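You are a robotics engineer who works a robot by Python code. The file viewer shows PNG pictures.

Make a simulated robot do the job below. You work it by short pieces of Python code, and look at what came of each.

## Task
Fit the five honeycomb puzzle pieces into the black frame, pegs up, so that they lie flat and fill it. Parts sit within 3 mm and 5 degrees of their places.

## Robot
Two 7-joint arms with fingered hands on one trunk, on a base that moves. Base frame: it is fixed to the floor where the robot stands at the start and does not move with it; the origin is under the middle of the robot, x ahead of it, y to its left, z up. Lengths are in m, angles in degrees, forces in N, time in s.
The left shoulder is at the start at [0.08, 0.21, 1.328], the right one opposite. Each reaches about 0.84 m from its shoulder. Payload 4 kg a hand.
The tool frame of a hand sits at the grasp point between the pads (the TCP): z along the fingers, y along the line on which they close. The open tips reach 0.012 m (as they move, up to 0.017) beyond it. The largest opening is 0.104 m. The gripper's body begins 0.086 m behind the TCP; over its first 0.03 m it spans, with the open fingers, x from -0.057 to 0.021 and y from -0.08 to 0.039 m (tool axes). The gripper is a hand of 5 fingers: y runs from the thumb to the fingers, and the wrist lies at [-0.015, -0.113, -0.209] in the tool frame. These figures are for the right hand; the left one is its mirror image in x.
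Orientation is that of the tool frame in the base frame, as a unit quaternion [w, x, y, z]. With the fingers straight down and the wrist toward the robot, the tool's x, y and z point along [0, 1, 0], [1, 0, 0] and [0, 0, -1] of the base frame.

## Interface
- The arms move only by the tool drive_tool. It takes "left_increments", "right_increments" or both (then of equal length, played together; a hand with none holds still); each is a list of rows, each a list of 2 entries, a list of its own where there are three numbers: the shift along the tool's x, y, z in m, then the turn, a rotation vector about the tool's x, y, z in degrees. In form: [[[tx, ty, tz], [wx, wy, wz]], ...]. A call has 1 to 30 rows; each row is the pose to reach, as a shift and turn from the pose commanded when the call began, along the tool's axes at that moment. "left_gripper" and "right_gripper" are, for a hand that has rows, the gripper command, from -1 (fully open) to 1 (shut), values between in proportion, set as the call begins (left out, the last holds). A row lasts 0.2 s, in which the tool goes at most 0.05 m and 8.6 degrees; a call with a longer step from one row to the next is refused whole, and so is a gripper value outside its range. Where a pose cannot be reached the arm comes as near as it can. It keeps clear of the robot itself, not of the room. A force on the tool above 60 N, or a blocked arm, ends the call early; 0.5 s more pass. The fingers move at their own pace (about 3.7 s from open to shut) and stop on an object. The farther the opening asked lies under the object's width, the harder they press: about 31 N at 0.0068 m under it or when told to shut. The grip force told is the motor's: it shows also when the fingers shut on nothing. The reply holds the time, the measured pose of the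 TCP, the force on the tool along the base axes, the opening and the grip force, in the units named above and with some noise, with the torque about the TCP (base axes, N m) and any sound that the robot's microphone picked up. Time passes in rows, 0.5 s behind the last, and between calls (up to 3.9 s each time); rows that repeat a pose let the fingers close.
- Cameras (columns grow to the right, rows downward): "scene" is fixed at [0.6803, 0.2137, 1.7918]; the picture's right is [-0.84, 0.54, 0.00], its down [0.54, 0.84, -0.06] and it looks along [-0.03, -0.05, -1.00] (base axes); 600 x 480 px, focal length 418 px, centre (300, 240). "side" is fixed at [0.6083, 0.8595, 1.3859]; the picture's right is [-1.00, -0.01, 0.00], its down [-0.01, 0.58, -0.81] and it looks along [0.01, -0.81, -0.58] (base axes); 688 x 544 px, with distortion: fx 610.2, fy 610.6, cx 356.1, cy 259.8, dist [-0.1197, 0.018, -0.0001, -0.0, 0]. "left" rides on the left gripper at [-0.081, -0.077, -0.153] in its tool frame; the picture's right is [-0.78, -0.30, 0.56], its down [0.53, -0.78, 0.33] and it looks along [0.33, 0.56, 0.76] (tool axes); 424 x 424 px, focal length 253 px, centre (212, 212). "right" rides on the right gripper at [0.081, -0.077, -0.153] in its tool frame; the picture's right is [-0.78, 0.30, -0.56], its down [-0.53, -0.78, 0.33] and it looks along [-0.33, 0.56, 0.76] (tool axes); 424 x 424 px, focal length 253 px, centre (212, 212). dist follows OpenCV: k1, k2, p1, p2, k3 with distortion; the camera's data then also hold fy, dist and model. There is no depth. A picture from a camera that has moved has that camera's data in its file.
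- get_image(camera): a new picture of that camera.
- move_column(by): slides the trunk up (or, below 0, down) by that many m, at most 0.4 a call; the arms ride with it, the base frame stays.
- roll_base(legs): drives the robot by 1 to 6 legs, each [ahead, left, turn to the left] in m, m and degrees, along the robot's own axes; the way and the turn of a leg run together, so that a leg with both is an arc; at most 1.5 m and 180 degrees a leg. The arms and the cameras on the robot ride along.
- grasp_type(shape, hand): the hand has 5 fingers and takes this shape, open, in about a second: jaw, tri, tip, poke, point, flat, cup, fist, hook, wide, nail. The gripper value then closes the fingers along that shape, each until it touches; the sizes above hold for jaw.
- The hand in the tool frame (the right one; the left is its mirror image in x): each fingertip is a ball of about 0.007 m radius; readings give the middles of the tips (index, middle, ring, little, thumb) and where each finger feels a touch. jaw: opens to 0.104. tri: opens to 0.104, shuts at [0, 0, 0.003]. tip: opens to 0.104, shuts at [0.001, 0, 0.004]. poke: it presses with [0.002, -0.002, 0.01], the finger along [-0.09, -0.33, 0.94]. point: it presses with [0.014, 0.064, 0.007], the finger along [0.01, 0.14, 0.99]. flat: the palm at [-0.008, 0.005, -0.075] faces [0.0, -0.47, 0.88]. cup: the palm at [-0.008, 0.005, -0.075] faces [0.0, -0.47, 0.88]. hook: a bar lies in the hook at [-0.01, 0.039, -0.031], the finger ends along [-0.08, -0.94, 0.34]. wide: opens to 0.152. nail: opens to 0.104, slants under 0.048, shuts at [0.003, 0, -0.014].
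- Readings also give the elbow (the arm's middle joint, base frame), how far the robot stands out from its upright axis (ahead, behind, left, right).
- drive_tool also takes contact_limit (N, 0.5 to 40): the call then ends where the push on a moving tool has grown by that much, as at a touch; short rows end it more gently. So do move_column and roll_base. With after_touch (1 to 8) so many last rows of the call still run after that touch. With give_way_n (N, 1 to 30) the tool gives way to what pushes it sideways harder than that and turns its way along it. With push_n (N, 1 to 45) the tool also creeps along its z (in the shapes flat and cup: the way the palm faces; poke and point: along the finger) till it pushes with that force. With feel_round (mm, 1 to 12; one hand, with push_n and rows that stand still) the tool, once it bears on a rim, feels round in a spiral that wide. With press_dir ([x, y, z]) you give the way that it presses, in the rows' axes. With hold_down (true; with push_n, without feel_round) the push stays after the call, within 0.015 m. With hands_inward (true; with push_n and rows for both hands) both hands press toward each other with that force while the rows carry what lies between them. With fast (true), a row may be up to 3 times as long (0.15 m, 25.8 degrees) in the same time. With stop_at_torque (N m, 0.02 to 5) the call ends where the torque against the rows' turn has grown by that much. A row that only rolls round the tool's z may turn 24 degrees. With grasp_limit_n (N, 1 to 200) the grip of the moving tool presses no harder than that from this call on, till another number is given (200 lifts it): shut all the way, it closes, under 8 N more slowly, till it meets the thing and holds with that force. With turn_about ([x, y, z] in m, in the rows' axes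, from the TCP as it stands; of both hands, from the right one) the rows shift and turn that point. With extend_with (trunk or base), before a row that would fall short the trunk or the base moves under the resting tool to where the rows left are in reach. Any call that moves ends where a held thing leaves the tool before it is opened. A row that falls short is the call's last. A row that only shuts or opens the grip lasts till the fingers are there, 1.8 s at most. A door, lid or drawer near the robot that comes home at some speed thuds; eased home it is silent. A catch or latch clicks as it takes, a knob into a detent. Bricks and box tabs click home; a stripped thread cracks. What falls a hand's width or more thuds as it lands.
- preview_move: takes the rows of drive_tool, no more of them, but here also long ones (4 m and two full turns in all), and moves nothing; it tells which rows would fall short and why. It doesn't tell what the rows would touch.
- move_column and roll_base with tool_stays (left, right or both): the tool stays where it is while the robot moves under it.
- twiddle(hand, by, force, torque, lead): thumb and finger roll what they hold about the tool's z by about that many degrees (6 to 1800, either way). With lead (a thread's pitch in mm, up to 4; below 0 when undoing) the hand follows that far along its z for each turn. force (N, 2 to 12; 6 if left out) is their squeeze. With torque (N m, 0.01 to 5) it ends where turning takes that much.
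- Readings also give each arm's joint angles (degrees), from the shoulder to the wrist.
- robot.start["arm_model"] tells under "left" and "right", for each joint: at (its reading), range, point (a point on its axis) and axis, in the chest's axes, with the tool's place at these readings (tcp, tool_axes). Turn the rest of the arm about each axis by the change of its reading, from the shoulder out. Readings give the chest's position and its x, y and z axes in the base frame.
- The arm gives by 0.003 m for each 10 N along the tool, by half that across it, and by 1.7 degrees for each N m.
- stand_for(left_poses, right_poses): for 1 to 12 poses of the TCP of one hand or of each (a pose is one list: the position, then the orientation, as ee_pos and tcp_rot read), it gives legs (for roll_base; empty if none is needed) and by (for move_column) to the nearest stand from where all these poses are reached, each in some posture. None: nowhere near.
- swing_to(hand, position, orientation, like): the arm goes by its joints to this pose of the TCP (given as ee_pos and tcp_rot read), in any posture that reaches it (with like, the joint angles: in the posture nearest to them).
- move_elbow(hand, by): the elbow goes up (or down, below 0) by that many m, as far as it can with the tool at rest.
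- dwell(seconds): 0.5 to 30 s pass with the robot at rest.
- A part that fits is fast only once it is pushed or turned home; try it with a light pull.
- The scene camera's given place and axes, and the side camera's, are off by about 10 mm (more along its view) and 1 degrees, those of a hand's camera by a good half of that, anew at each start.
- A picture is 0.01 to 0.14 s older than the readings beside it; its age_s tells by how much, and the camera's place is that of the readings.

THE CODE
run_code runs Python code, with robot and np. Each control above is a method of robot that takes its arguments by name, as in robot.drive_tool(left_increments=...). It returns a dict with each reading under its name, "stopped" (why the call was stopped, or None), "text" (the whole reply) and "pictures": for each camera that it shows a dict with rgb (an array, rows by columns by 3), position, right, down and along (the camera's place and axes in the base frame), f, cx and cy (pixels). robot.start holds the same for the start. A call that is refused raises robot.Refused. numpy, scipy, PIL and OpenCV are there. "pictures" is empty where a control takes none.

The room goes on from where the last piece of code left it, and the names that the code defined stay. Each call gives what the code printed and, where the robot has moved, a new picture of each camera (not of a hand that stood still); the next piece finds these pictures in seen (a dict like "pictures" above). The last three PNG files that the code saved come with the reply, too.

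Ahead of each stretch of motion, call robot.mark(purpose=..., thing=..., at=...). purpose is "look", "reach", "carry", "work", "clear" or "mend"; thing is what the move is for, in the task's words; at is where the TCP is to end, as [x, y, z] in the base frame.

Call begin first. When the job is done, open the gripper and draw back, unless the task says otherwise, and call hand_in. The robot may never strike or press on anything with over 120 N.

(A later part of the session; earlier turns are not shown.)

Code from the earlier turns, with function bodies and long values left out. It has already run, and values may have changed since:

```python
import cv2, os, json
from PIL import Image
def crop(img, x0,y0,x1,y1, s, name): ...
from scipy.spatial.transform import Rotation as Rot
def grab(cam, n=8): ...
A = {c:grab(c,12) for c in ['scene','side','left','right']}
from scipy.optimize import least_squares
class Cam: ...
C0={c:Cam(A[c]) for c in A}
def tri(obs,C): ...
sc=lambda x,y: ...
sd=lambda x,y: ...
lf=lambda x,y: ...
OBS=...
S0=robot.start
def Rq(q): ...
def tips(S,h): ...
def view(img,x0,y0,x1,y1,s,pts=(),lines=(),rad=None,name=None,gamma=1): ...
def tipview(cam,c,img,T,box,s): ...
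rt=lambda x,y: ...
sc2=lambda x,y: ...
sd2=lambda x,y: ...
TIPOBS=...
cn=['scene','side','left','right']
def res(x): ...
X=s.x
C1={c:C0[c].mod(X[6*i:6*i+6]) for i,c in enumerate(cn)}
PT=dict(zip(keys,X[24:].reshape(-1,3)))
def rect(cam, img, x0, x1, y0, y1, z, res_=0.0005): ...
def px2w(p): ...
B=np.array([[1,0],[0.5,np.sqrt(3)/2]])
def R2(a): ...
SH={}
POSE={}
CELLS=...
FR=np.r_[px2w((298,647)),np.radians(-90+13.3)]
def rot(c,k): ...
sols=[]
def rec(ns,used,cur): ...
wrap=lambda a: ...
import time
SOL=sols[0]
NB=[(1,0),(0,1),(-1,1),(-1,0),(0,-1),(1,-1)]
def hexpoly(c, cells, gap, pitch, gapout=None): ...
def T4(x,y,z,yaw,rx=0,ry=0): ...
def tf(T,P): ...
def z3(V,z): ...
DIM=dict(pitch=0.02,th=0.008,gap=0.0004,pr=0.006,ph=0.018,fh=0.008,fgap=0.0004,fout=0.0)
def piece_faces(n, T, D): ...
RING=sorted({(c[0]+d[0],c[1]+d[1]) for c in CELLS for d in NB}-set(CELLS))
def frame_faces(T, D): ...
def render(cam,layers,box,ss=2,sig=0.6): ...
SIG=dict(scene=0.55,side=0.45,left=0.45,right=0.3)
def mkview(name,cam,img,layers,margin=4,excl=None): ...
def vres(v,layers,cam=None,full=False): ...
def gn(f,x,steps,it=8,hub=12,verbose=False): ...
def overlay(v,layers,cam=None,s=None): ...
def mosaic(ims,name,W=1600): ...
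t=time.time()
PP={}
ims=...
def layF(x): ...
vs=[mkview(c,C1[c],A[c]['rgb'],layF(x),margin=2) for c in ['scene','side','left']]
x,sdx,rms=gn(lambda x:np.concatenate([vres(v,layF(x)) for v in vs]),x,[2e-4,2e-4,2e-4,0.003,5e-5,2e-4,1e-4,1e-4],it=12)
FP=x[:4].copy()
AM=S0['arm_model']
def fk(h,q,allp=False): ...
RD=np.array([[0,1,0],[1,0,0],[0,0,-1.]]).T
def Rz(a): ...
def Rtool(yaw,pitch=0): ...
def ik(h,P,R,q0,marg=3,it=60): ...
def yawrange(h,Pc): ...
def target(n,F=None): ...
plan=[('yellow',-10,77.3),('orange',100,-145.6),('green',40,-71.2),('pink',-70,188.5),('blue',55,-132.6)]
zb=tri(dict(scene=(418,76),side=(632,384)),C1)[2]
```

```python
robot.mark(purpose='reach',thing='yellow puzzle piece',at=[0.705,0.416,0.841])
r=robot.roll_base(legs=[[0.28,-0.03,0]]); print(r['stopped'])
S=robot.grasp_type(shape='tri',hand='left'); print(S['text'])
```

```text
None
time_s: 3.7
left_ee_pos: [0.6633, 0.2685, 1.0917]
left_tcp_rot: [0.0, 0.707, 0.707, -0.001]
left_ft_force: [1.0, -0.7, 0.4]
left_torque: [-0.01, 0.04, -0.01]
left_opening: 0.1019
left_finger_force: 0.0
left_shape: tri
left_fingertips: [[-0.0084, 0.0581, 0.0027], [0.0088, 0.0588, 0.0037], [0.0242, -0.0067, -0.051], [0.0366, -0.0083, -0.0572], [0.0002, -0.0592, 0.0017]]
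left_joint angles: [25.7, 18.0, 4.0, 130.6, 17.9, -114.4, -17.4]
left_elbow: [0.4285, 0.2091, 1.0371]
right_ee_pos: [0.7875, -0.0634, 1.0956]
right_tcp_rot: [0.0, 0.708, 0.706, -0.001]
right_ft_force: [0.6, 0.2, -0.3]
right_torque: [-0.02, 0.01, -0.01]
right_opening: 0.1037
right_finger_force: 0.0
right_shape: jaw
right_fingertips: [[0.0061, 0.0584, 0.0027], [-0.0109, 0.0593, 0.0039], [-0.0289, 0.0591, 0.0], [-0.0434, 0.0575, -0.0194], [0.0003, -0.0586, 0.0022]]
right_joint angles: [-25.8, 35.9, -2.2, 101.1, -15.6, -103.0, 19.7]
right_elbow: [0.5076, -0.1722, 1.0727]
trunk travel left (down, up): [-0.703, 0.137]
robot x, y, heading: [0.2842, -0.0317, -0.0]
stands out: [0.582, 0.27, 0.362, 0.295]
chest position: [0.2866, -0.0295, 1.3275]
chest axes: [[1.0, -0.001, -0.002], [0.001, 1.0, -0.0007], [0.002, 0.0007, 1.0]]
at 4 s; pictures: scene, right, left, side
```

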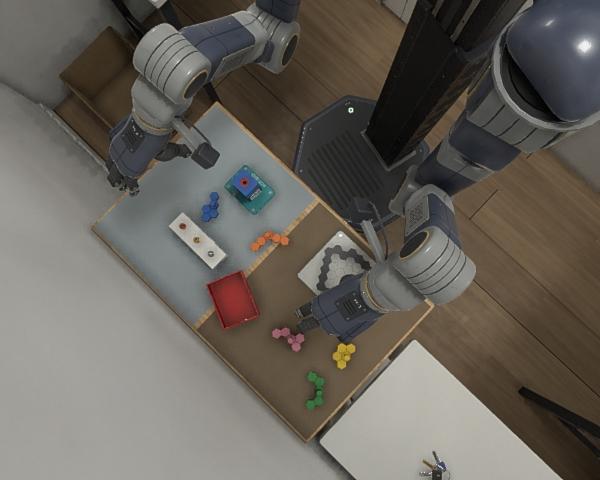

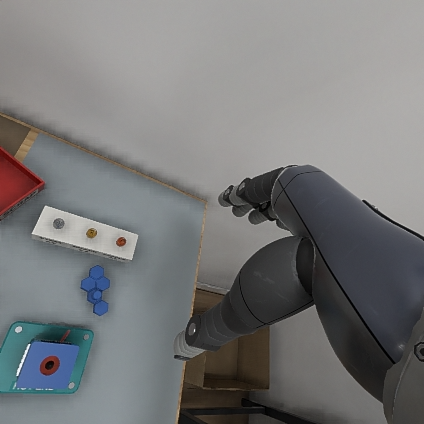

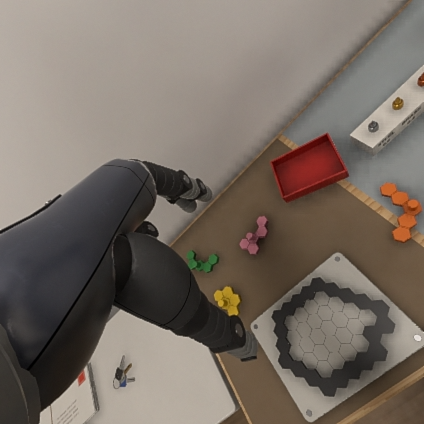

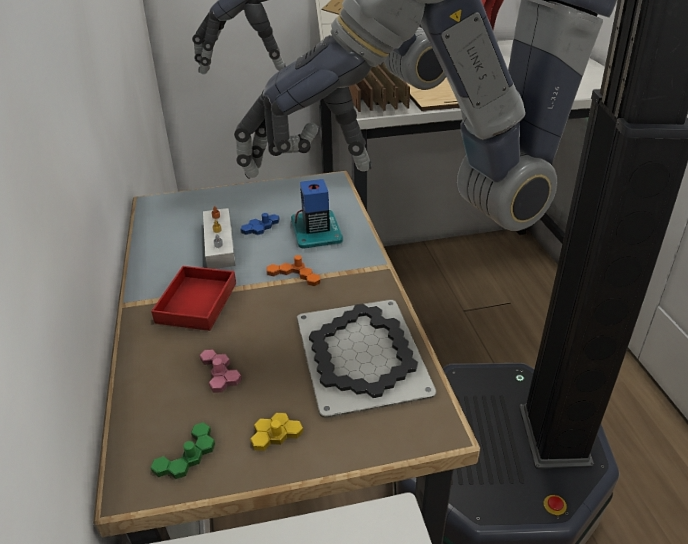

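```python
from scipy.ndimage import binary_fill_holes
def camT(c):
    T=np.eye(4); T[:3,:3]=c.R; T[:3,3]=c.t; return T
def plus(T,d):
    U=T.copy(); U[:3,3]+=d[:3]; U[:3,:3]=Rot.from_rotvec(d[3:6]).as_matrix()@T[:3,:3]; return U
def minus(U,T): return np.r_[U[:3,3]-T[:3,3],cv2.Rodrigues(U[:3,:3]@T[:3,:3].T)[0].ravel()*0+Rot.from_matrix(U[:3,:3]@T[:3,:3].T).as_rotvec()]
def faces(n,T): return frame_faces(T,DIM) if n=='F' else piece_faces(n,T,DIM)
def setmask(v,m):
    v['mask']=m; b=v['box']; v['y']=v['img'][b[1]:b[3],b[0]:b[2]][m].astype(float)
def measure(n,name,cam,img,T0,excl=None,lay=None,margin=None,tilt=0.01,it=14):
    # pose of one thing in one picture, with its information matrix
    lay=lay or (lambda T:faces(n,T)); T=T0.copy()
    dist=np.linalg.norm(T[:3,3]-cam.t); px=dist/cam.fx
    st=np.r_[[px*0.15]*3,[px*0.15/0.03]*3]
    Pr=np.diag(1/np.array([0.02,0.02,0.001,tilt,tilt,0.3])**2)
    for i in range(it):
        if i in(0,3,6):
            v=mkview(name,cam,img,faces(n,T),margin=margin or (2 if n=='F' else 3)); b=v['box']; m=v['mask']
            if n=='F': m=binary_fill_holes(m)
            if excl is not None: m=m&~excl[b[1]:b[3],b[0]:b[2]]
            setmask(v,m)
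        r=vres(v,lay(T)); J=np.stack([(vres(v,lay(plus(T,e*st)))-vres(v,lay(plus(T,-e*st))))/2/(e@st) for e in np.eye(6)],1)
        w=1/np.maximum(1,np.abs(r)/12)/(20*max(25,(np.minimum(r**2,900)).mean())); H=J.T@(J*w[:,None]); g=J.T@(r*w)
        d=-np.linalg.solve(H+Pr,g+Pr@minus(T,T0)); T=plus(T,d*1.2)
        if i>=3 and np.abs(d/st).max()<0.1: break
    T=plus(T,-1.2*d)
    Cv=np.linalg.inv(H+1e-2*np.eye(6)); mu=-Cv@g
    Cv=Cv+np.diag(np.r_[[px*0.12]*3,[px*0.12/(0.06 if n=='F' else 0.03)]*3]**2)
    ray=(T[:3,3]-cam.t)/dist; Cv[:3,:3]+=np.outer(ray,ray)*(dist*px*0.15/(0.06 if n=='F' else 0.02))**2
    return dict(n=n,name=name,cam=cam,T=T,mu=mu,W=np.linalg.cholesky(np.linalg.inv(Cv)).T,rms=np.sqrt((r**2).mean()),v=v)
def mres(m,cam,T): return m['W']@(minus(camT(m['cam'])@np.linalg.inv(camT(cam))@T,m['T'])-m['mu'])
def yawof(T): return np.degrees(np.arctan2(T[1,0]-T[0,1],T[0,0]+T[1,1]))
def show(T): return '%s yaw %.2f tilt %s'%((T[:3,3]*1000).round(2),yawof(T),np.degrees(T[:2,2]).round(2))
CX={c:X[6*i:6*i+6].copy() for i,c in enumerate(cn)}
VIEWS={}; MEAS=[]
def addview(key,name,pic,objs,excl=None):
    VIEWS[key]=dict(name=name,nom=Cam(pic),img=pic['rgb']); cam=VIEWS[key]['nom'].mod(CX[name]); ims=[]
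    MEAS[:]=[m for m in MEAS if not(m['key']==key and m['n'] in objs)]
    for n in objs:
        m=measure(n,name,cam,pic['rgb'],T4(*(FP if n=='F' else PP[n])),excl); m['key']=key; MEAS.append(m)
        print(key,n,show(m['T']),round(m['rms'],1)); ims.append(overlay(m['v'],faces(n,m['T']),s=4))
    return ims
def polymask(polys,shape=(424,424)):
    m=np.zeros(shape,np.uint8)
    for p in polys: cv2.fillPoly(m,[np.array(p,np.int32)],1)
    return m>0
t=time.time()
B1={c:grab(c,6) for c in ['left','right']}
for h in ['left','right']:
    for SS,pic in((S0,A[h]),(S,B1[h])):
        Rt=Rq(SS[h+'_tcp_rot']); c=Cam(pic); print(h,SS[h+'_ee_pos'],SS[h+'_tcp_rot'],(Rt.T@(c.t-SS[h+'_ee_pos'])).round(4),Rot.from_matrix(Rt.T@c.R).as_rotvec(degrees=True).round(2),c.t)
ims=addview('scene0','scene',A['scene'],['F']+list(SH))
ims=addview('side0','side',A['side'],['F']+list(SH))
ims=addview('left0','left',A['left'],['F','green','pink','orange'])
ims+=addview('right0','right',A['right'],['pink','orange'])
ims+=addview('left1','left',B1['left'],['F','green','pink','orange','yellow'],polymask([[(150,240),(178,250),(190,272),(215,305),(238,314),(250,335),(260,360),(150,360)]]))
ims+=addview('right1','right',B1['right'],['blue'])
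mosaic(ims,'a.png'); print(time.time()-t)
mosaic([view(B1['left']['rgb'],224,60,424,424,4),view(B1['right']['rgb'],0,120,220,424,4)],'b.png',W=1700)
```

```text
left [0.3808, 0.3006, 1.0922] [-0.001, 0.707, 0.707, -0.001] [-0.0829 -0.076  -0.1529] [ -38.62  -38.68 -143.62] [0.3052 0.2177 1.2453]
left [0.6633, 0.2685, 1.0917] [0.0, 0.707, 0.707, -0.001] [-0.0804 -0.075  -0.1532] [ -38.53  -38.45 -143.61] [0.5885 0.1883 1.2451]
right [0.5066, -0.0329, 1.0954] [0.0, 0.707, 0.707, -0.001] [ 0.0804 -0.0782 -0.1511] [-38.66  38.44 143.55] [0.4286 0.0477 1.2465]
right [0.7875, -0.0634, 1.0956] [0.0, 0.708, 0.706, -0.001] [ 0.0804 -0.0749 -0.1517] [-38.65  38.38 143.51] [0.713  0.0174 1.2473]
scene0 F [595.87 330.75 823.98] yaw -76.73 tilt [ 0.18 -0.25] 7.3
scene0 green [797.84 447.07 827.33] yaw -6.14 tilt [ 0.31 -0.9 ] 5.0
scene0 pink [788.95 317.89 826.59] yaw -25.31 tilt [-0.17 -0.23] 6.2
scene0 yellow [705.11 416.65 827.23] yaw 25.79 tilt [-0.04 -0.36] 7.4
scene0 orange [704.87  92.03 826.07] yaw 8.51 tilt [ 0.03 -0.01] 9.6
scene0 blue [772.33 -36.76 825.35] yaw -4.72 tilt [-0.1  -0.03] 6.1
side0 F [595.66 330.52 823.77] yaw -76.78 tilt [0.26 0.07] 8.4
side0 green [796.59 447.18 826.9 ] yaw -5.72 tilt [0.13 0.31] 5.7
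side0 pink [788.45 317.57 826.16] yaw -25.12 tilt [0.25 0.26] 7.4
side0 yellow [704.53 416.44 827.26] yaw 26.03 tilt [-0.12  0.48] 9.4
side0 orange [704.92  91.63 825.94] yaw 9.25 tilt [-0.21  0.05] 9.1
side0 blue [772.03 -37.32 825.32] yaw -3.56 tilt [-0.33  0.27] 6.5
left0 F [596.32 330.8  823.13] yaw -76.70 tilt [-0.1  -0.17] 10.0
left0 green [797.47 447.13 826.38] yaw -5.94 tilt [-0.1  -0.15] 4.4
left0 pink [788.76 317.67 826.82] yaw -26.00 tilt [-0.73 -0.11] 5.9
left0 orange [705.28  92.16 826.11] yaw 8.45 tilt [-0.22  0.04] 8.4
right0 pink [788.83 317.55 826.48] yaw -25.29 tilt [-0.33 -0.54] 7.7
right0 orange [705.2   92.   825.85] yaw 8.50 tilt [ 0.07 -0.19] 10.4
left1 F [595.43 331.19 822.92] yaw -76.78 tilt [-0.05  0.39] 10.5
left1 green [796.59 447.22 826.16] yaw -5.63 tilt [-0.07 -0.15] 5.9
left1 pink [787.58 317.67 828.23] yaw -25.39 tilt [-0.63 -0.12] 7.0
left1 orange [704.86  92.26 825.38] yaw 8.71 tilt [-0.22 -0.21] 8.6
left1 yellow [703.92 415.81 828.38] yaw 25.69 tilt [-0.8  -0.29] 7.1
right1 blue [774.07 -37.26 825.6 ] yaw -4.16 tilt [ 0.05 -0.06] 7.9
17.281094074249268
at 4 s; pictures: a.png, b.png
```

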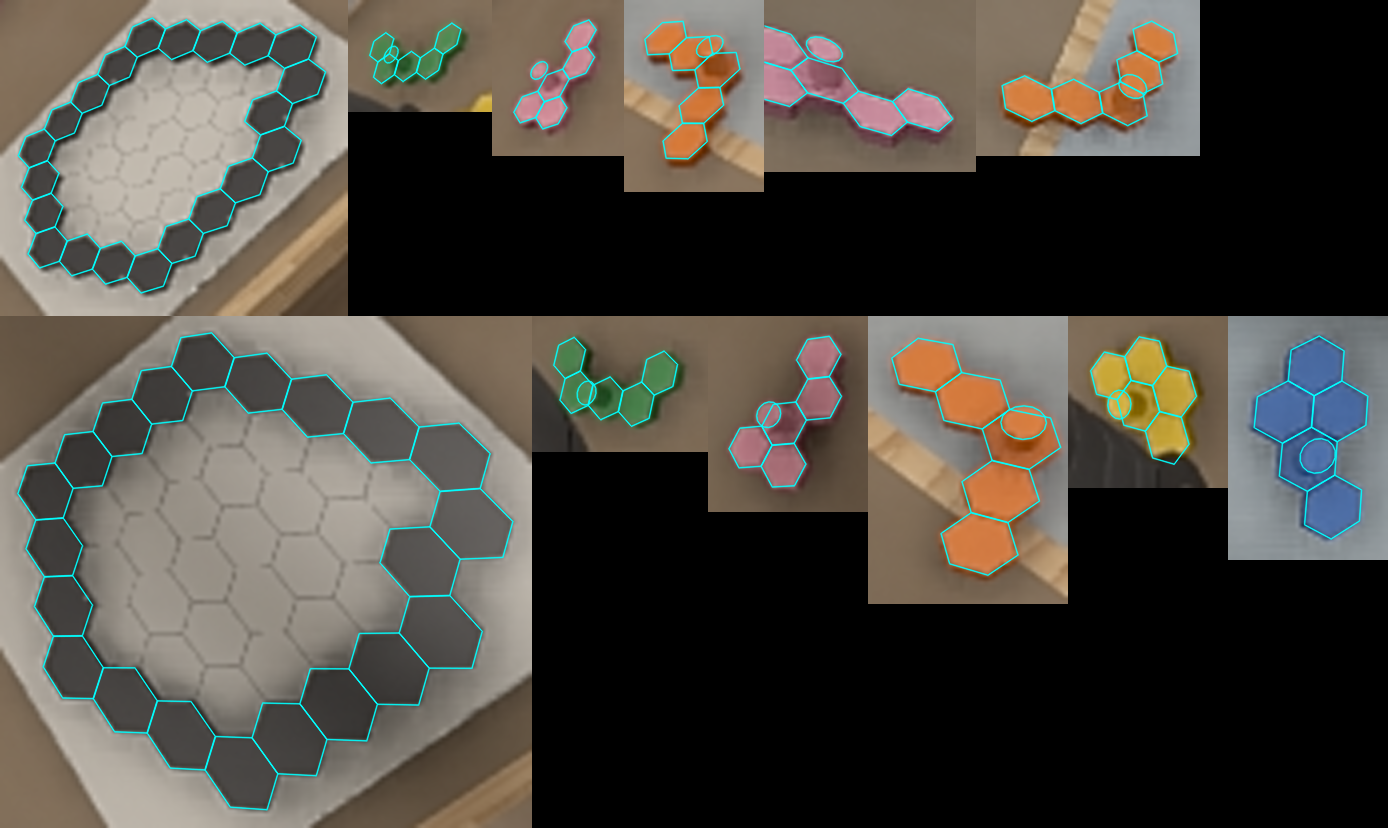

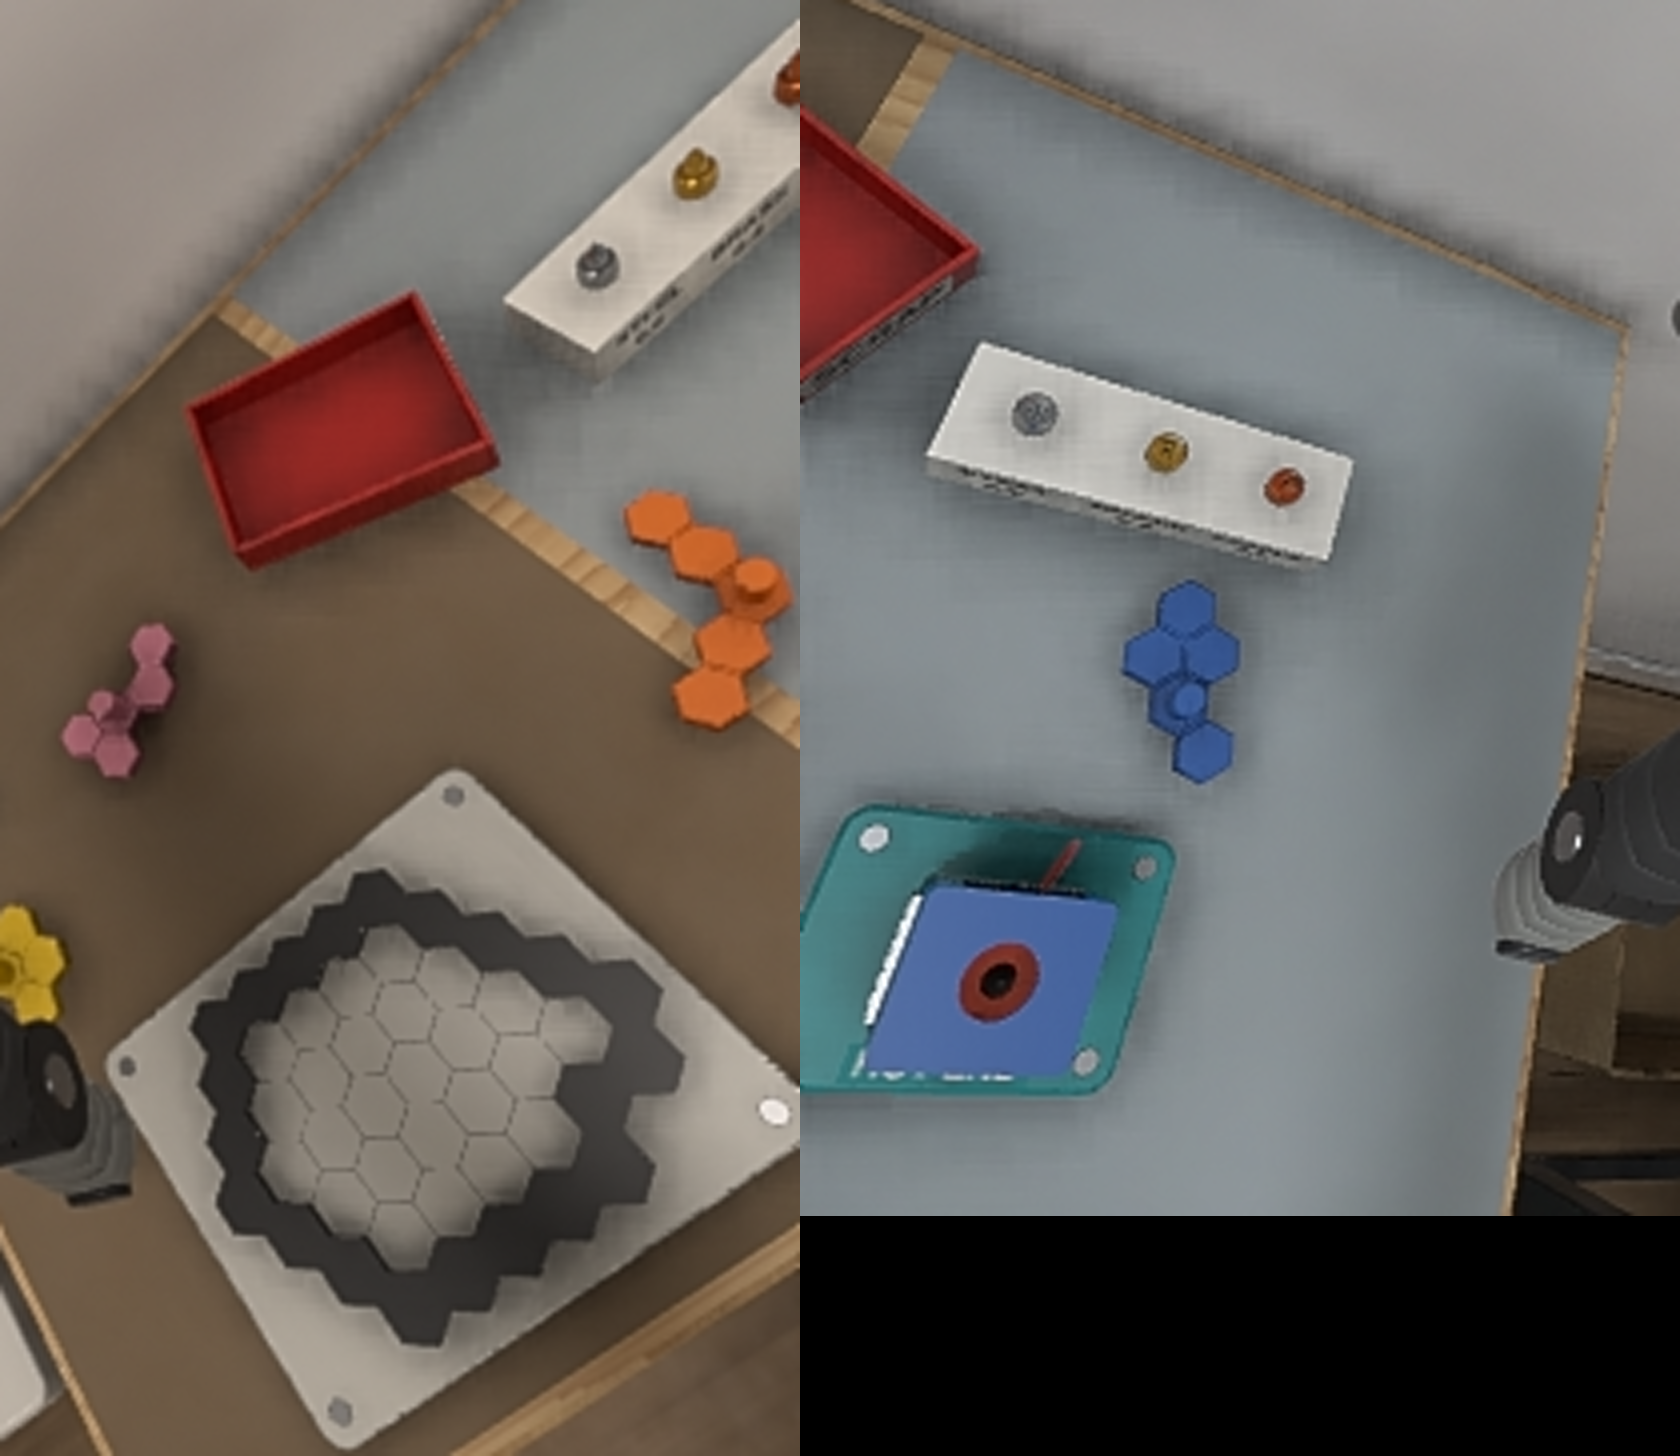

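```python
names=list(SH)
OBS['r1'].pop('left',None)
POBS=[]
for k,o in OBS.items():
    if k[0]=='t': continue
    for c,uv in o.items(): POBS.append((k,c+'0',uv))
l1=lambda x,y:(224+x/4,60+y/4); r1=lambda x,y:((x-800)/4,120+y/4)
POBS+=[('s1','left1',l1(774,1111)),('s2','left1',l1(340,1412)),('s3','left1',l1(127,1067)),('s4','left1',l1(454,796)),('w1','left1',l1(505,299)),('w2','left1',l1(590,342)),
('r2','left1',l1(414,293)),('r3','left1',l1(187,409)),('w1','right1',r1(981,343)),('w2','right1',r1(927,454)),('w3','right1',r1(1328,560)),('w4','right1',r1(1354,461)),
('h2','right1',r1(874,838)),('h3','right1',r1(1085,1061)),('hole','right1',r1(999,982))]
pk=sorted({p[0] for p in POBS}); EXTRA=[]
def vcam(key,cx=None): 
    cx=cx or CX; V=VIEWS[key]; return V['nom'].mod(cx[V['name']])
def bundle(verbose=True):
    global CX,FP,PP,PT,C1
    hv=[k for k in VIEWS if VIEWS[k]['name'] in('left','right')]
    def unpack(x):
        cx={c:x[6*i:6*i+6] for i,c in enumerate(cn)}; fp=x[24:28]; zt=x[28]
        pp={n:np.r_[x[29+3*i:31+3*i],zt,x[31+3*i]] for i,n in enumerate(names)}
        pt=dict(zip(pk,x[44:44+3*len(pk)].reshape(-1,3))); nz=dict(zip(hv,x[44+3*len(pk):].reshape(-1,3)))
        return cx,fp,pp,pt,nz
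    def f(x):
        cx,fp,pp,pt,nz=unpack(x); cams={k:vcam(k,cx) for k in VIEWS}; r=[]
        for k in hv: cams[k].t=cams[k].t+nz[k]; r.append(nz[k]/0.00015)
        for m in MEAS: r.append(mres(m,cams[m['key']],T4(*(fp if m['n']=='F' else pp[m['n']]))))
        for k,key,uv in POBS: r.append((cams[key].proj(pt[k])-uv)/(0.25 if k[0] in 'sh' else 0.5))
        for c,p,uv in TIPOBS: r.append((cams[c+'0'].proj(p)-uv)/1.5)
        for i,c in enumerate(cn):
            k=1 if i<2 else 0.55; r.append(cx[c]/(np.array([.007,.007,.012,.012,.012,.012])*k))
        for g in (['s1','s2','s3','s4'],['w1','w2','w3','w4'],['r1','r2','r3','r4'],['h1','h2','h3']):
            z=np.array([pt[k][2] for k in g]); r.append((z-z.mean())/0.0001)
        for e in EXTRA: r.append(np.atleast_1d(e(cx,fp,pp,cams)))
        return np.concatenate(r)
    x0=np.r_[np.concatenate([CX[c] for c in cn]),FP,PP['pink'][2],np.concatenate([PP[n][[0,1,3]] for n in names]),np.concatenate([PT[k] for k in pk]),np.zeros(3*len(hv))]
    s=least_squares(f,x0,loss='soft_l1',f_scale=1.5,x_scale='jac',max_nfev=25)
    CX,FP,PP,PT,nz=unpack(s.x); sd_=np.sqrt(np.diag(np.linalg.inv(s.jac.T@s.jac)))
    C1={c:C0[c].mod(CX[c]) for c in cn}
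    if verbose:
        print('cost',round(s.cost,1),len(s.fun))
        for i,c in enumerate(cn): print(c,(CX[c][:3]*1000).round(2),np.degrees(CX[c][3:]).round(2),(sd_[6*i:6*i+3]*1000).round(2))
        print('F',show(T4(*FP)),(sd_[24:27]*1000).round(2))
        for n in names: print(n,show(T4(*PP[n])))
bundle()
TC=np.eye(4); TC[:3,:3]=Rot.from_rotvec([-38.62,-38.48,-143.57],degrees=True).as_matrix(); TC[:3,3]=[-0.081,-0.077,-0.153]
TCR=np.diag([-1,1,1,1])@TC@np.diag([-1,1,1,1])
def tcp_of(pic,h='left'): return camT(Cam(pic))@np.linalg.inv(TC if h=='left' else TCR)
def tcp(h='left'): return tcp_of(robot.get_image(camera=h)['pictures'][h],h)
def TT_(p,yaw):
    T=np.eye(4); T[:3,:3]=Rtool(yaw); T[:3,3]=p; return T
def showt(T):
    U=T.copy(); U[:3,:3]=T[:3,:3]@RD.T; return show(U)
def tyaw(T): return yawof(T[:3,:3]@RD.T)
from scipy.special import comb
def mkrows(T0,T1,via=(),turn=None,vmax=0.04,wmax=8.2,n=None,t0=0.0,t1=1.0,hold=0):
    # flowing path: Bezier through the control points, the turn about the vertical spread over the share t0..t1 of it
    cp=np.array([T0[:3,3],*via,T1[:3,3]]); k=len(cp)-1; u=np.linspace(0,1,600)
    Pz=sum(comb(k,i)*((u**i*(1-u)**(k-i))[:,None])*cp[i] for i in range(k+1))
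    dy=wrap(tyaw(T1)-tyaw(T0))
    if turn is not None: dy=turn+wrap(dy-turn)
    rest=Rot.from_matrix((Rz(dy)@T0[:3,:3]).T@T1[:3,:3]).as_rotvec()
    a=np.clip((u-t0)/(t1-t0),0,1)
    c=np.r_[0,np.cumsum(((np.linalg.norm(np.diff(Pz,axis=0),axis=1)/vmax)**6+(np.diff(a)*np.hypot(dy,np.degrees(np.linalg.norm(rest)))/wmax)**6)**(1/6))]+u*1e-9
    N=n or max(2,int(np.ceil(c[-1]+(1.6 if c[-1]>3 else 1))))
    w=np.ones(N); w[[0,-1]]=0.5
    if N>4: w[[0,-1]]=0.4; w[[1,-2]]=0.8
    us=np.interp(np.cumsum(w)/w.sum()*c[-1],c,u); rows=[]
    for ui in us:
        p=np.array([np.interp(ui,u,Pz[:,j]) for j in range(3)]); ai=np.interp(ui,u,a)
        R=Rz(dy*ai)@T0[:3,:3]@Rot.from_rotvec(rest*ai).as_matrix()
        rv=Rot.from_matrix(T0[:3,:3].T@R).as_rotvec(degrees=True)
        if rows and np.linalg.norm(rv-rows[-1][1])>180: rv=rv*(1-360/np.linalg.norm(rv))
        rows.append([(T0[:3,:3].T@(p-T0[:3,3])).tolist(),rv.tolist()])
    return rows+[rows[-1]]*hold
def rep(S):
    print('stopped',S['stopped'],'t',S['time_s'],'F',S['left_ft_force'],'M',S['left_torque'],'open',S['left_opening'],'grip',S['left_finger_force'],'q',S['left_joint angles'])
    print(' tips',[S['left_fingertips'][i] for i in(0,1,4)],{k:v for k,v in S.items() if k not in S0 and k!='pictures'}); print(' tcp',showt(tcp()),S['left_ee_pos'],'chest',S['chest position'])
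grip=lambda o:1-2*o/0.104
T0=tcp(); T1=TT_(PP['yellow'][:3]+[0,0,0.05],-10); print(showt(T0),showt(tcp('right')))
rowsL=mkrows(T0,T1,via=[T1[:3,3]+[0,0,0.1]],n=13)
TR0=tcp('right'); rowsR=mkrows(TR0,TT_([0.68,-0.36,1.11],0),n=13)
print(robot.preview_move(left_increments=rowsL,right_increments=rowsR)['text'])
```

```text
cost 64.8 371
scene [ 5.09  0.89 13.01] [ 1.04 -1.17 -0.03] [3.28 3.14 1.04]
side [-0.19  2.75 -0.05] [0.08 0.26 0.76] [1.25 0.94 1.05]
left [-2.27  0.22  1.26] [-0.53 -0.24 -0.19] [0.64 0.6  0.66]
right [-0.65 -4.2  -6.52] [-0.    0.18  0.09] [0.79 0.84 0.88]
F [595.84 330.04 823.45] yaw -76.68 tilt [0. 0.] [0.56 0.59 0.72]
green [797.06 446.52 826.24] yaw -5.67 tilt [0. 0.]
pink [788.9  317.34 826.24] yaw -25.16 tilt [0. 0.]
yellow [704.79 415.74 826.24] yaw 25.97 tilt [0. 0.]
orange [705.39  91.51 826.24] yaw 8.71 tilt [0. 0.]
blue [773.1  -37.64 826.24] yaw -4.09 tilt [0. 0.]
[ 665.17  268.92 1091.74] yaw -0.00 tilt [0.12 0.14] [ 789.44  -64.14 1094.31] yaw -0.11 tilt [0.15 0.14]
every row is in reach
left fingertips at the last pose, as now bent (base frame): [[0.759, 0.397, 0.875], [0.763, 0.414, 0.874], [0.701, 0.441, 0.929], [0.701, 0.452, 0.935], [0.645, 0.426, 0.876]]
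right fingertips at the last pose, as now bent (base frame): [[0.736, -0.355, 1.109], [0.737, -0.372, 1.108], [0.737, -0.389, 1.112], [0.735, -0.404, 1.131], [0.619, -0.361, 1.109]]
at 4 s; pictures: scene, side
```

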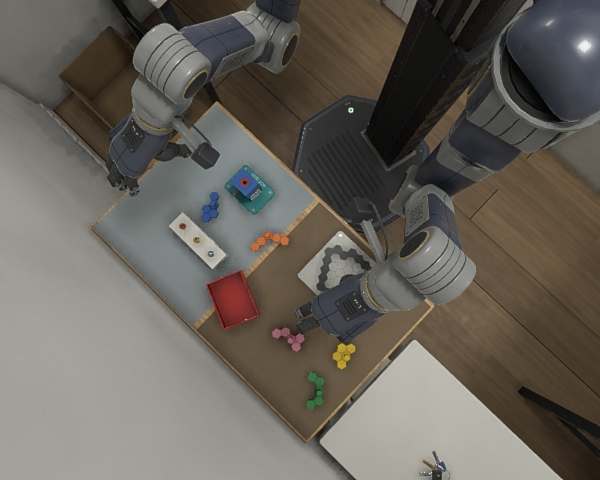

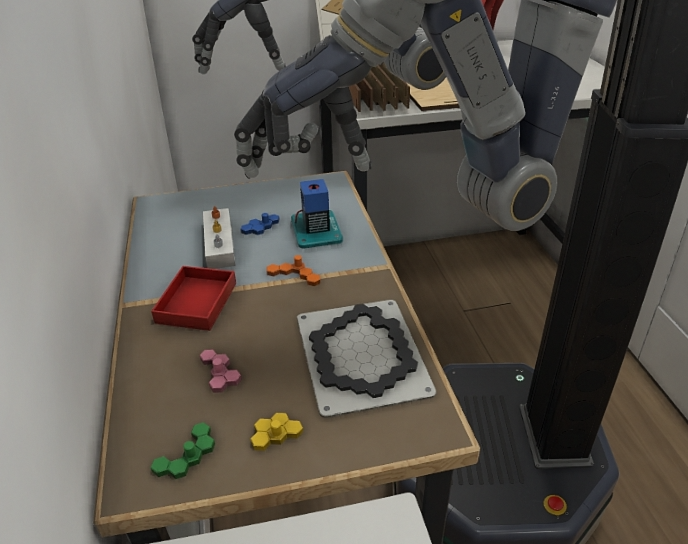

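```python
T0=tcp(); T1=TT_(PP['yellow'][:3]+[0,0,0.042],-5)
rowsL=mkrows(T0,T1,via=[T1[:3,3]+[0,0,0.1]],n=13)
robot.mark(purpose='reach',thing='yellow puzzle piece',at=(PP['yellow'][:3]+[0,0,0.014]).tolist())
S=robot.drive_tool(left_increments=rowsL,right_increments=rowsR,left_gripper=grip(0.028)); rep(S); print(showt(T1))
pic=grab('left',6); sp=grab('side',2)
T=tcp_of(pic); tp=tf(T,S['left_fingertips'])[[0,1,4]]; cl=Cam(pic).mod(CX['left'])
def ov(cam,img,objs,tp,ctr,half,s):
    c=cam.proj(ctr).astype(int); h,w=img.shape[:2]; x0=int(np.clip(c[0]-half,0,w-2*half)); y0=int(np.clip(c[1]-half,0,h-2*half))
    ls=[cam.proj(np.vstack([P,P[:1]])) for n,T in objs for L in faces(n,T) for k,P in L if k[1] in('top','pegtop')]
    if tp is None: return view(img,x0,y0,x0+2*half,y0+2*half,s,lines=ls,gamma=0.75)
    return view(img,x0,y0,x0+2*half,y0+2*half,s,cam.proj(tp),lines=ls,rad=0.007*cam.fx/((tp-cam.t)@cam.R[:,2]),gamma=0.75)
ob=[('yellow',T4(*PP['yellow']))]
mosaic([ov(cl,pic['rgb'],ob,tp,T[:3,3]-[0,0,0.02],65,6),ov(C1['side'],sp['rgb'],ob,tp,T[:3,3]-[0,0,0.01],65,6)],'a.png')
```

```text
stopped None t 7.5 F [0.0, 0.2, -0.3] M [0.0, 0.0, 0.01] open 0.0296 grip 0.0 q [38.5, 13.4, 12.5, 82.3, 28.2, -74.8, -59.0]
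 tips [[-0.0074, 0.0208, 0.0042], [0.0092, 0.0207, 0.003], [-0.0002, -0.0222, 0.0026]] {"left joints allow a turn about the tool's z of": [140.0, -210.0], "right joints allow a turn about the tool's z of": [20.0, -200.0]}
 tcp [705.47 414.62 869.99] yaw -5.17 tilt [-0.07 -0.22] [0.705, 0.4149, 0.8696] chest [0.2863, -0.0303, 1.3278]
[704.79 415.74 868.24] yaw -5.00 tilt [0. 0.]
at 7 s; pictures: scene, right, left, side, a.png
```

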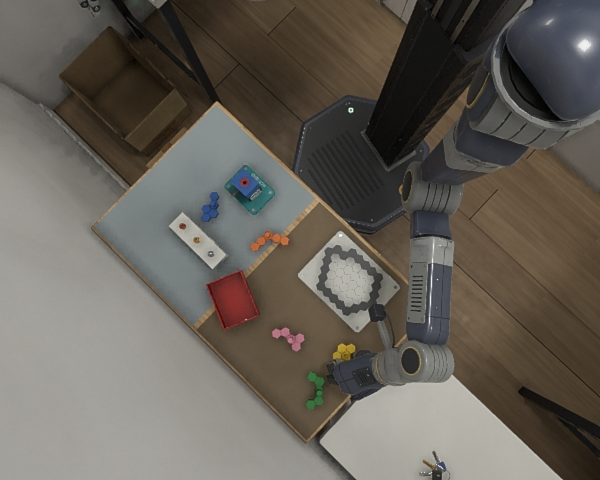

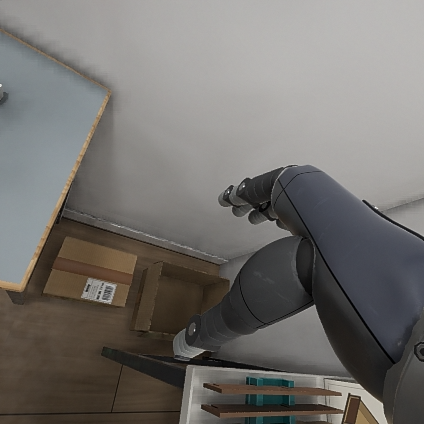

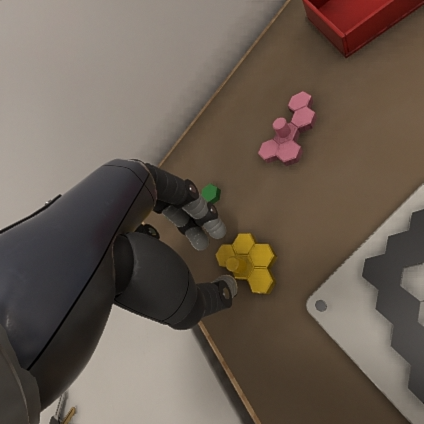

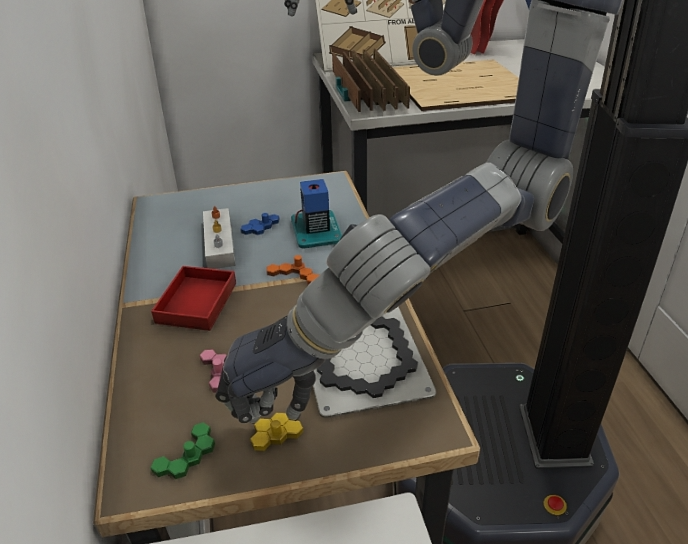

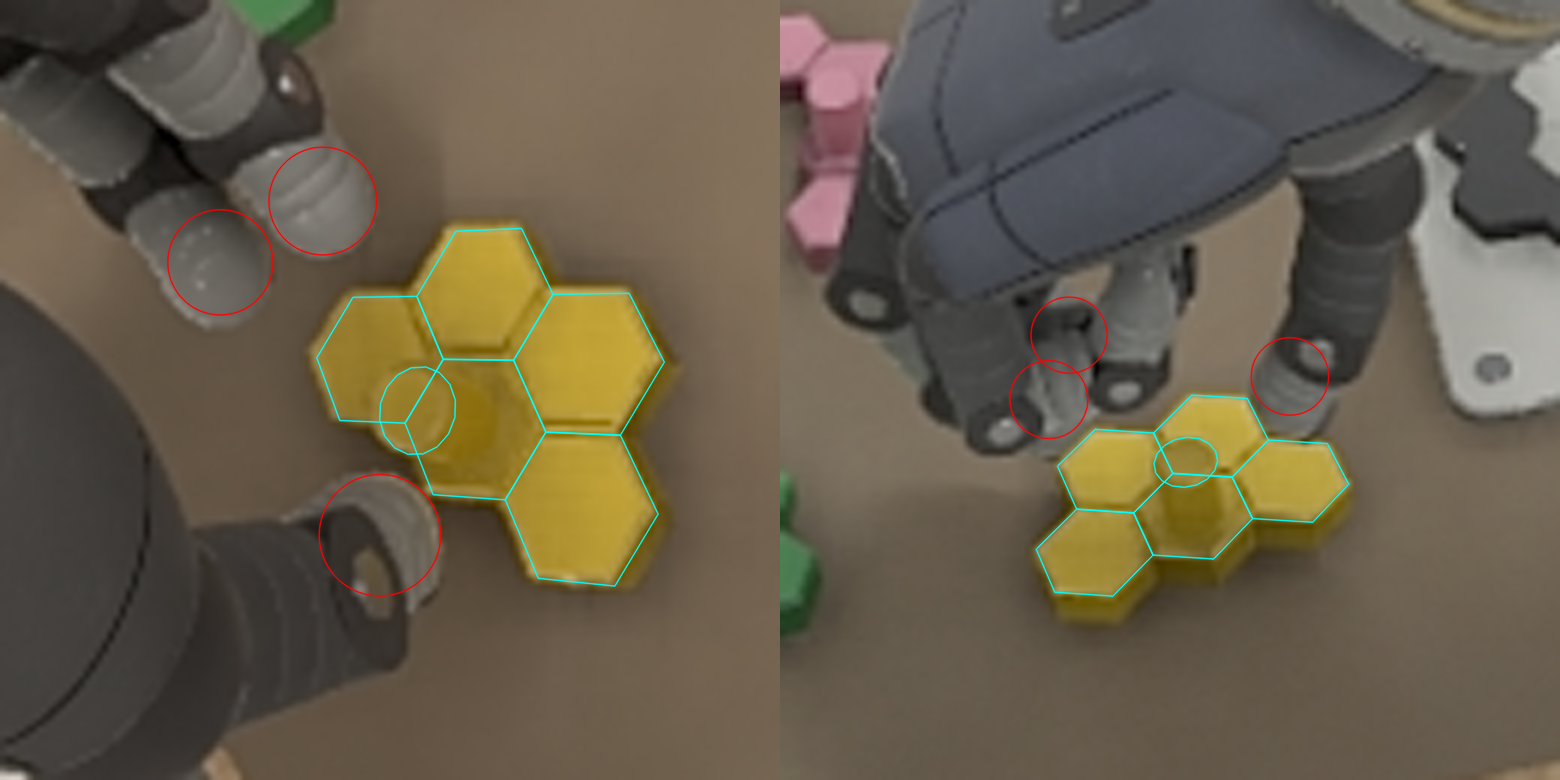

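```python
pic=grab('left',6); sp=grab('side',2); T=tcp_of(pic); print(showt(T))
M_OPEN=polymask([[(0,215),(50,195),(115,155),(150,158),(197,180),(208,200),(217,204),(229,234),(222,241),(211,238),(210,248),(201,253),(190,248),(186,256),(199,281),(214,279),(224,273),(234,275),(240,284),(238,297),(232,309),(205,318),(192,330),(170,331),(115,308),(70,390),(45,424),(0,424)]])
ims=addview('left2','left',pic,['F','pink','yellow'],M_OPEN)
bundle()
tp=tf(T,S['left_fingertips'])[[0,1,4]]; cl=Cam(pic).mod(CX['left']); ob=[('yellow',T4(*PP['yellow']))]
mosaic(ims+[ov(cl,pic['rgb'],ob,tp,T[:3,3]-[0,0,0.02],65,6),ov(C1['side'],sp['rgb'],ob,tp,T[:3,3]-[0,0,0.0],50,10)],'a.png')
```

```text
[705.47 414.62 869.99] yaw -5.17 tilt [-0.07 -0.22]
left2 F [596.   330.17 826.48] yaw -76.69 tilt [ 0.72 -0.05] 7.6
left2 pink [787.72 317.39 829.57] yaw -24.87 tilt [-0.27 -0.31] 6.9
left2 yellow [704.53 415.18 829.3 ] yaw 25.77 tilt [-0.44 -0.06] 8.4
cost 82.9 392
scene [ 5.14  0.32 13.49] [ 0.99 -1.17 -0.  ] [3.28 3.1  1.01]
side [-0.02  1.87  0.41] [0.06 0.24 0.83] [1.16 0.92 0.91]
left [-1.64  0.76  1.46] [-0.44 -0.35 -0.2 ] [0.59 0.49 0.64]
right [-0.77 -4.3  -6.95] [0.02 0.18 0.14] [0.8  0.87 0.89]
F [595.98 330.13 824.39] yaw -76.69 tilt [0. 0.] [0.5  0.54 0.69]
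green [797.06 446.33 827.35] yaw -5.70 tilt [0. 0.]
pink [788.87 317.29 827.35] yaw -25.04 tilt [0. 0.]
yellow [704.92 415.63 827.35] yaw 25.88 tilt [0. 0.]
orange [705.28  92.   827.35] yaw 8.68 tilt [0. 0.]
blue [772.91 -37.03 827.35] yaw -4.12 tilt [0. 0.]
at 7 s; pictures: none, as the robot has not moved
```

View /workdir/runs/start0/a.png

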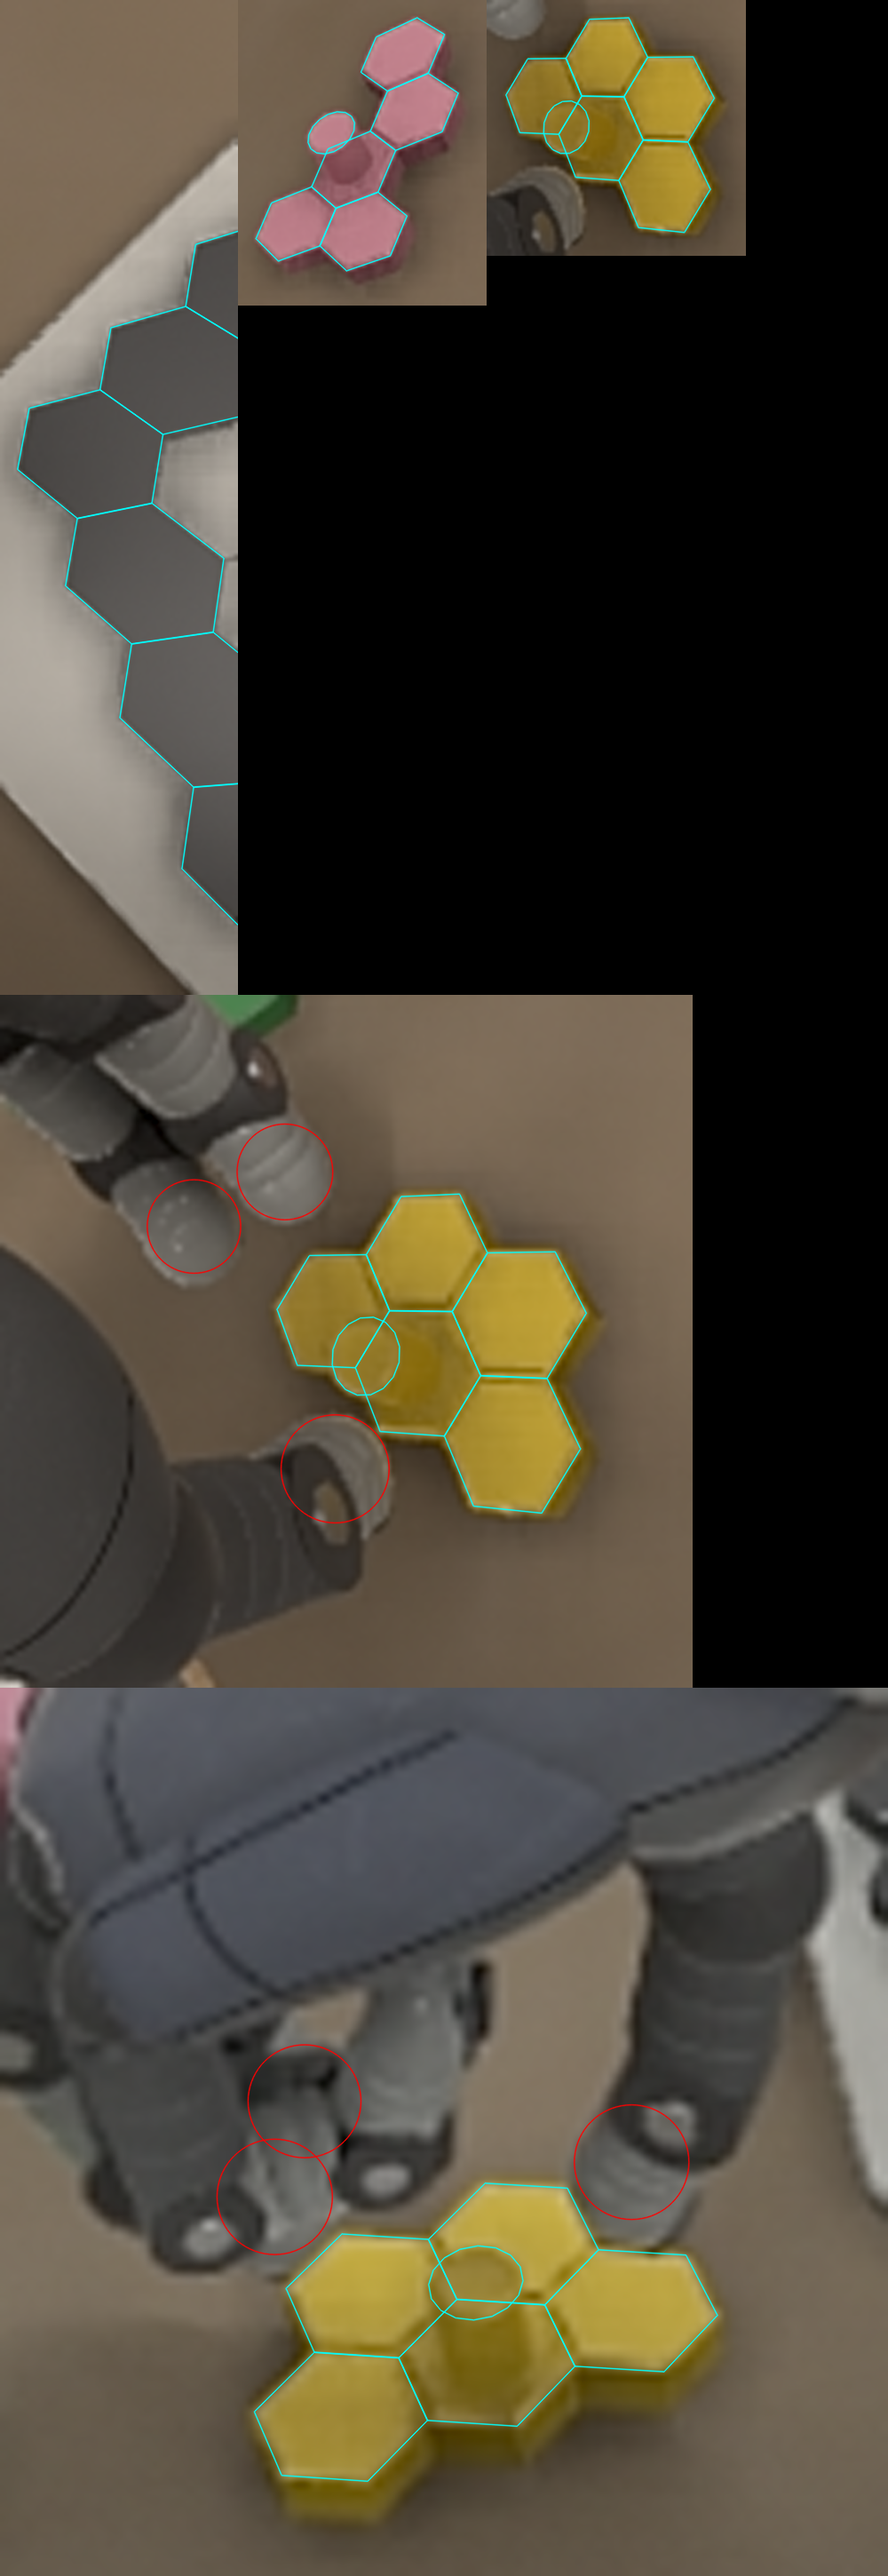

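```python
for m in MEAS:
    cam=vcam(m['key']); T=T4(*(FP if m['n']=='F' else PP[m['n']])); r=mres(m,cam,T)
    d=minus(camT(m['cam'])@np.linalg.inv(camT(cam))@T,m['T'])-m['mu']; ray=T[:3,3]-cam.t; dist=np.linalg.norm(ray)
    print(m['key'],m['n'],round(np.linalg.norm(r),1),'px',(cam.proj(T[:3,3])-m['cam'].proj(m['T'][:3,3])).round(2),'depth',round(d[:3]@ray/dist*1000,1),round(dist,2))
for k,key,uv in POBS:
    e=vcam(key).proj(PT[k])-uv
    if np.abs(e).max()>0.4: print(k,key,e.round(2))
for c,p,uv in TIPOBS: print(c,(C1[c].proj(p)-uv).round(1))
print([np.linalg.norm(PT[a]-PT[b]).round(4) for a,b in [('s1','s2'),('s2','s3'),('w1','w2'),('w2','w3'),('h1','h2'),('h1','h3')]])
```

```text
scene0 F 0.9 px [0.07 0.03] depth -1.7 0.96
scene0 green 2.4 px [ 0.15 -0.09] depth -1.6 0.99
scene0 pink 1.4 px [-0.07 -0.04] depth -0.7 0.96
scene0 yellow 1.9 px [-0.04 -0.1 ] depth -1.4 0.97
scene0 orange 0.5 px [0.05 0.09] depth -4.1 0.96
scene0 blue 1.0 px [-0.04 -0.04] depth -1.5 0.99
side0 F 0.6 px [ 0.   -0.03] depth 0.0 0.77
side0 green 1.1 px [ 0.03 -0.06] depth 1.4 0.72
side0 pink 1.0 px [-0.01 -0.02] depth -0.2 0.8
side0 yellow 2.0 px [-0.03  0.1 ] depth 1.1 0.72
side0 orange 1.6 px [0.13 0.02] depth -1.9 0.95
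side0 blue 2.6 px [-0.11 -0.23] depth -1.1 1.07
left0 F 1.4 px [-0.04  0.09] depth -1.9 0.52
left0 green 0.8 px [0.01 0.  ] depth -5.1 0.68
left0 pink 2.1 px [0.02 0.06] depth 0.7 0.65
left0 orange 0.8 px [ 0.03 -0.05] depth -2.2 0.59
right0 pink 1.5 px [ 0.16 -0.05] depth 0.3 0.62
right0 orange 1.7 px [ 0.04 -0.22] depth -0.9 0.51
left1 F 2.3 px [-0.13  0.17] depth -2.2 0.44
left1 green 2.4 px [-0.3  -0.14] depth -2.7 0.53
left1 pink 2.4 px [-0.04 -0.14] depth 5.0 0.48
left1 orange 1.7 px [ 0.08 -0.16] depth -3.4 0.44
left1 yellow 2.2 px [-0.09 -0.08] depth 3.6 0.49
right1 blue 2.5 px [-0.32  0.25] depth 0.2 0.43
left2 F 4.4 px [-0.35 -0.44] depth 2.5 0.2
left2 pink 3.6 px [0.14 0.32] depth 2.7 0.26
left2 yellow 2.9 px [0.25 0.1 ] depth 2.0 0.22
s1 right0 [ 0.41 -0.31]
hole right0 [ 0.21 -0.42]
w2 side0 [-0.66 -0.48]
w2 right0 [ 0.67 -0.55]
w2 left0 [-0.5   0.44]
r1 scene0 [-1.11  0.09]
r3 right0 [ 0.1  -0.59]
r4 side0 [-0.04  0.57]
w2 left1 [0.66 2.03]
r2 left1 [-0.2  -0.48]
w1 right1 [-0.27  0.59]
w2 right1 [-0.19  0.43]
w3 right1 [-0.28  0.44]
h2 right1 [-0.2   0.51]
scene [ 0.3 -0.7]
scene [-0.8 -0.2]
scene [ 2.1 -0.3]
scene [ 0.9 -0.4]
side [-0.5  0.1]
side [-0.3 -1.3]
side [-0.2 -0.3]
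side [-1.   0.8]
side [-0.1  0.1]
left [0.1 0.4]
left [ 0.3 -0.2]
left [-0.4  0.8]
left [-1.8  0.5]
right [-0.2  0.6]
right [-0.5  0.4]
right [0.1 1.6]
right [ 1.1 -2.8]
[np.float64(0.17), np.float64(0.1259), np.float64(0.0433), np.float64(0.141), np.float64(0.0557), np.float64(0.0803)]
at 7 s; pictures: none, as the robot has not moved
```

```python
T0=tcp(); T1=TT_([0.7050,0.4152,0.8432],-5)
rows=mkrows(T0,T1,n=3)
S=robot.drive_tool(left_increments=rows,contact_limit=5); rep(S); print(showt(T1))
pic=grab('left',6); sp=grab('side',2); T=tcp_of(pic)
tp=tf(T,S['left_fingertips'])[[0,1,4]]; cl=Cam(pic).mod(CX['left']); ob=[('yellow',T4(*PP['yellow']))]
m=measure('yellow','left',cl,pic['rgb'],T4(*PP['yellow']),M_OPEN); print(show(m['T']))
mosaic([ov(cl,pic['rgb'],[('yellow',m['T'])],tp,T[:3,3]-[0,0,0.02],65,6),ov(C1['side'],sp['rgb'],ob,tp,T[:3,3]-[0,0,0.0],48,8)],'a.png')
```

```text
stopped None t 8.9 F [-0.1, 0.7, 0.3] M [0.0, 0.02, 0.01] open 0.0296 grip 0.1 q [38.6, 13.0, 12.8, 77.8, 28.9, -70.9, -61.1]
 tips [[-0.0074, 0.0208, 0.0042], [0.0092, 0.0207, 0.003], [-0.0002, -0.0222, 0.0026]] {"left joints allow a turn about the tool's z of": [130.0, -210.0]}
 tcp [703.17 415.71 842.51] yaw -4.68 tilt [0.4  0.24] [0.7032, 0.4157, 0.8429] chest [0.2863, -0.0302, 1.3278]
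[705.  415.2 843.2] yaw -5.00 tilt [0. 0.]
[703.96 415.79 827.56] yaw 25.89 tilt [-0.18  0.36]
at 9 s; pictures: scene, left, side, a.png
```

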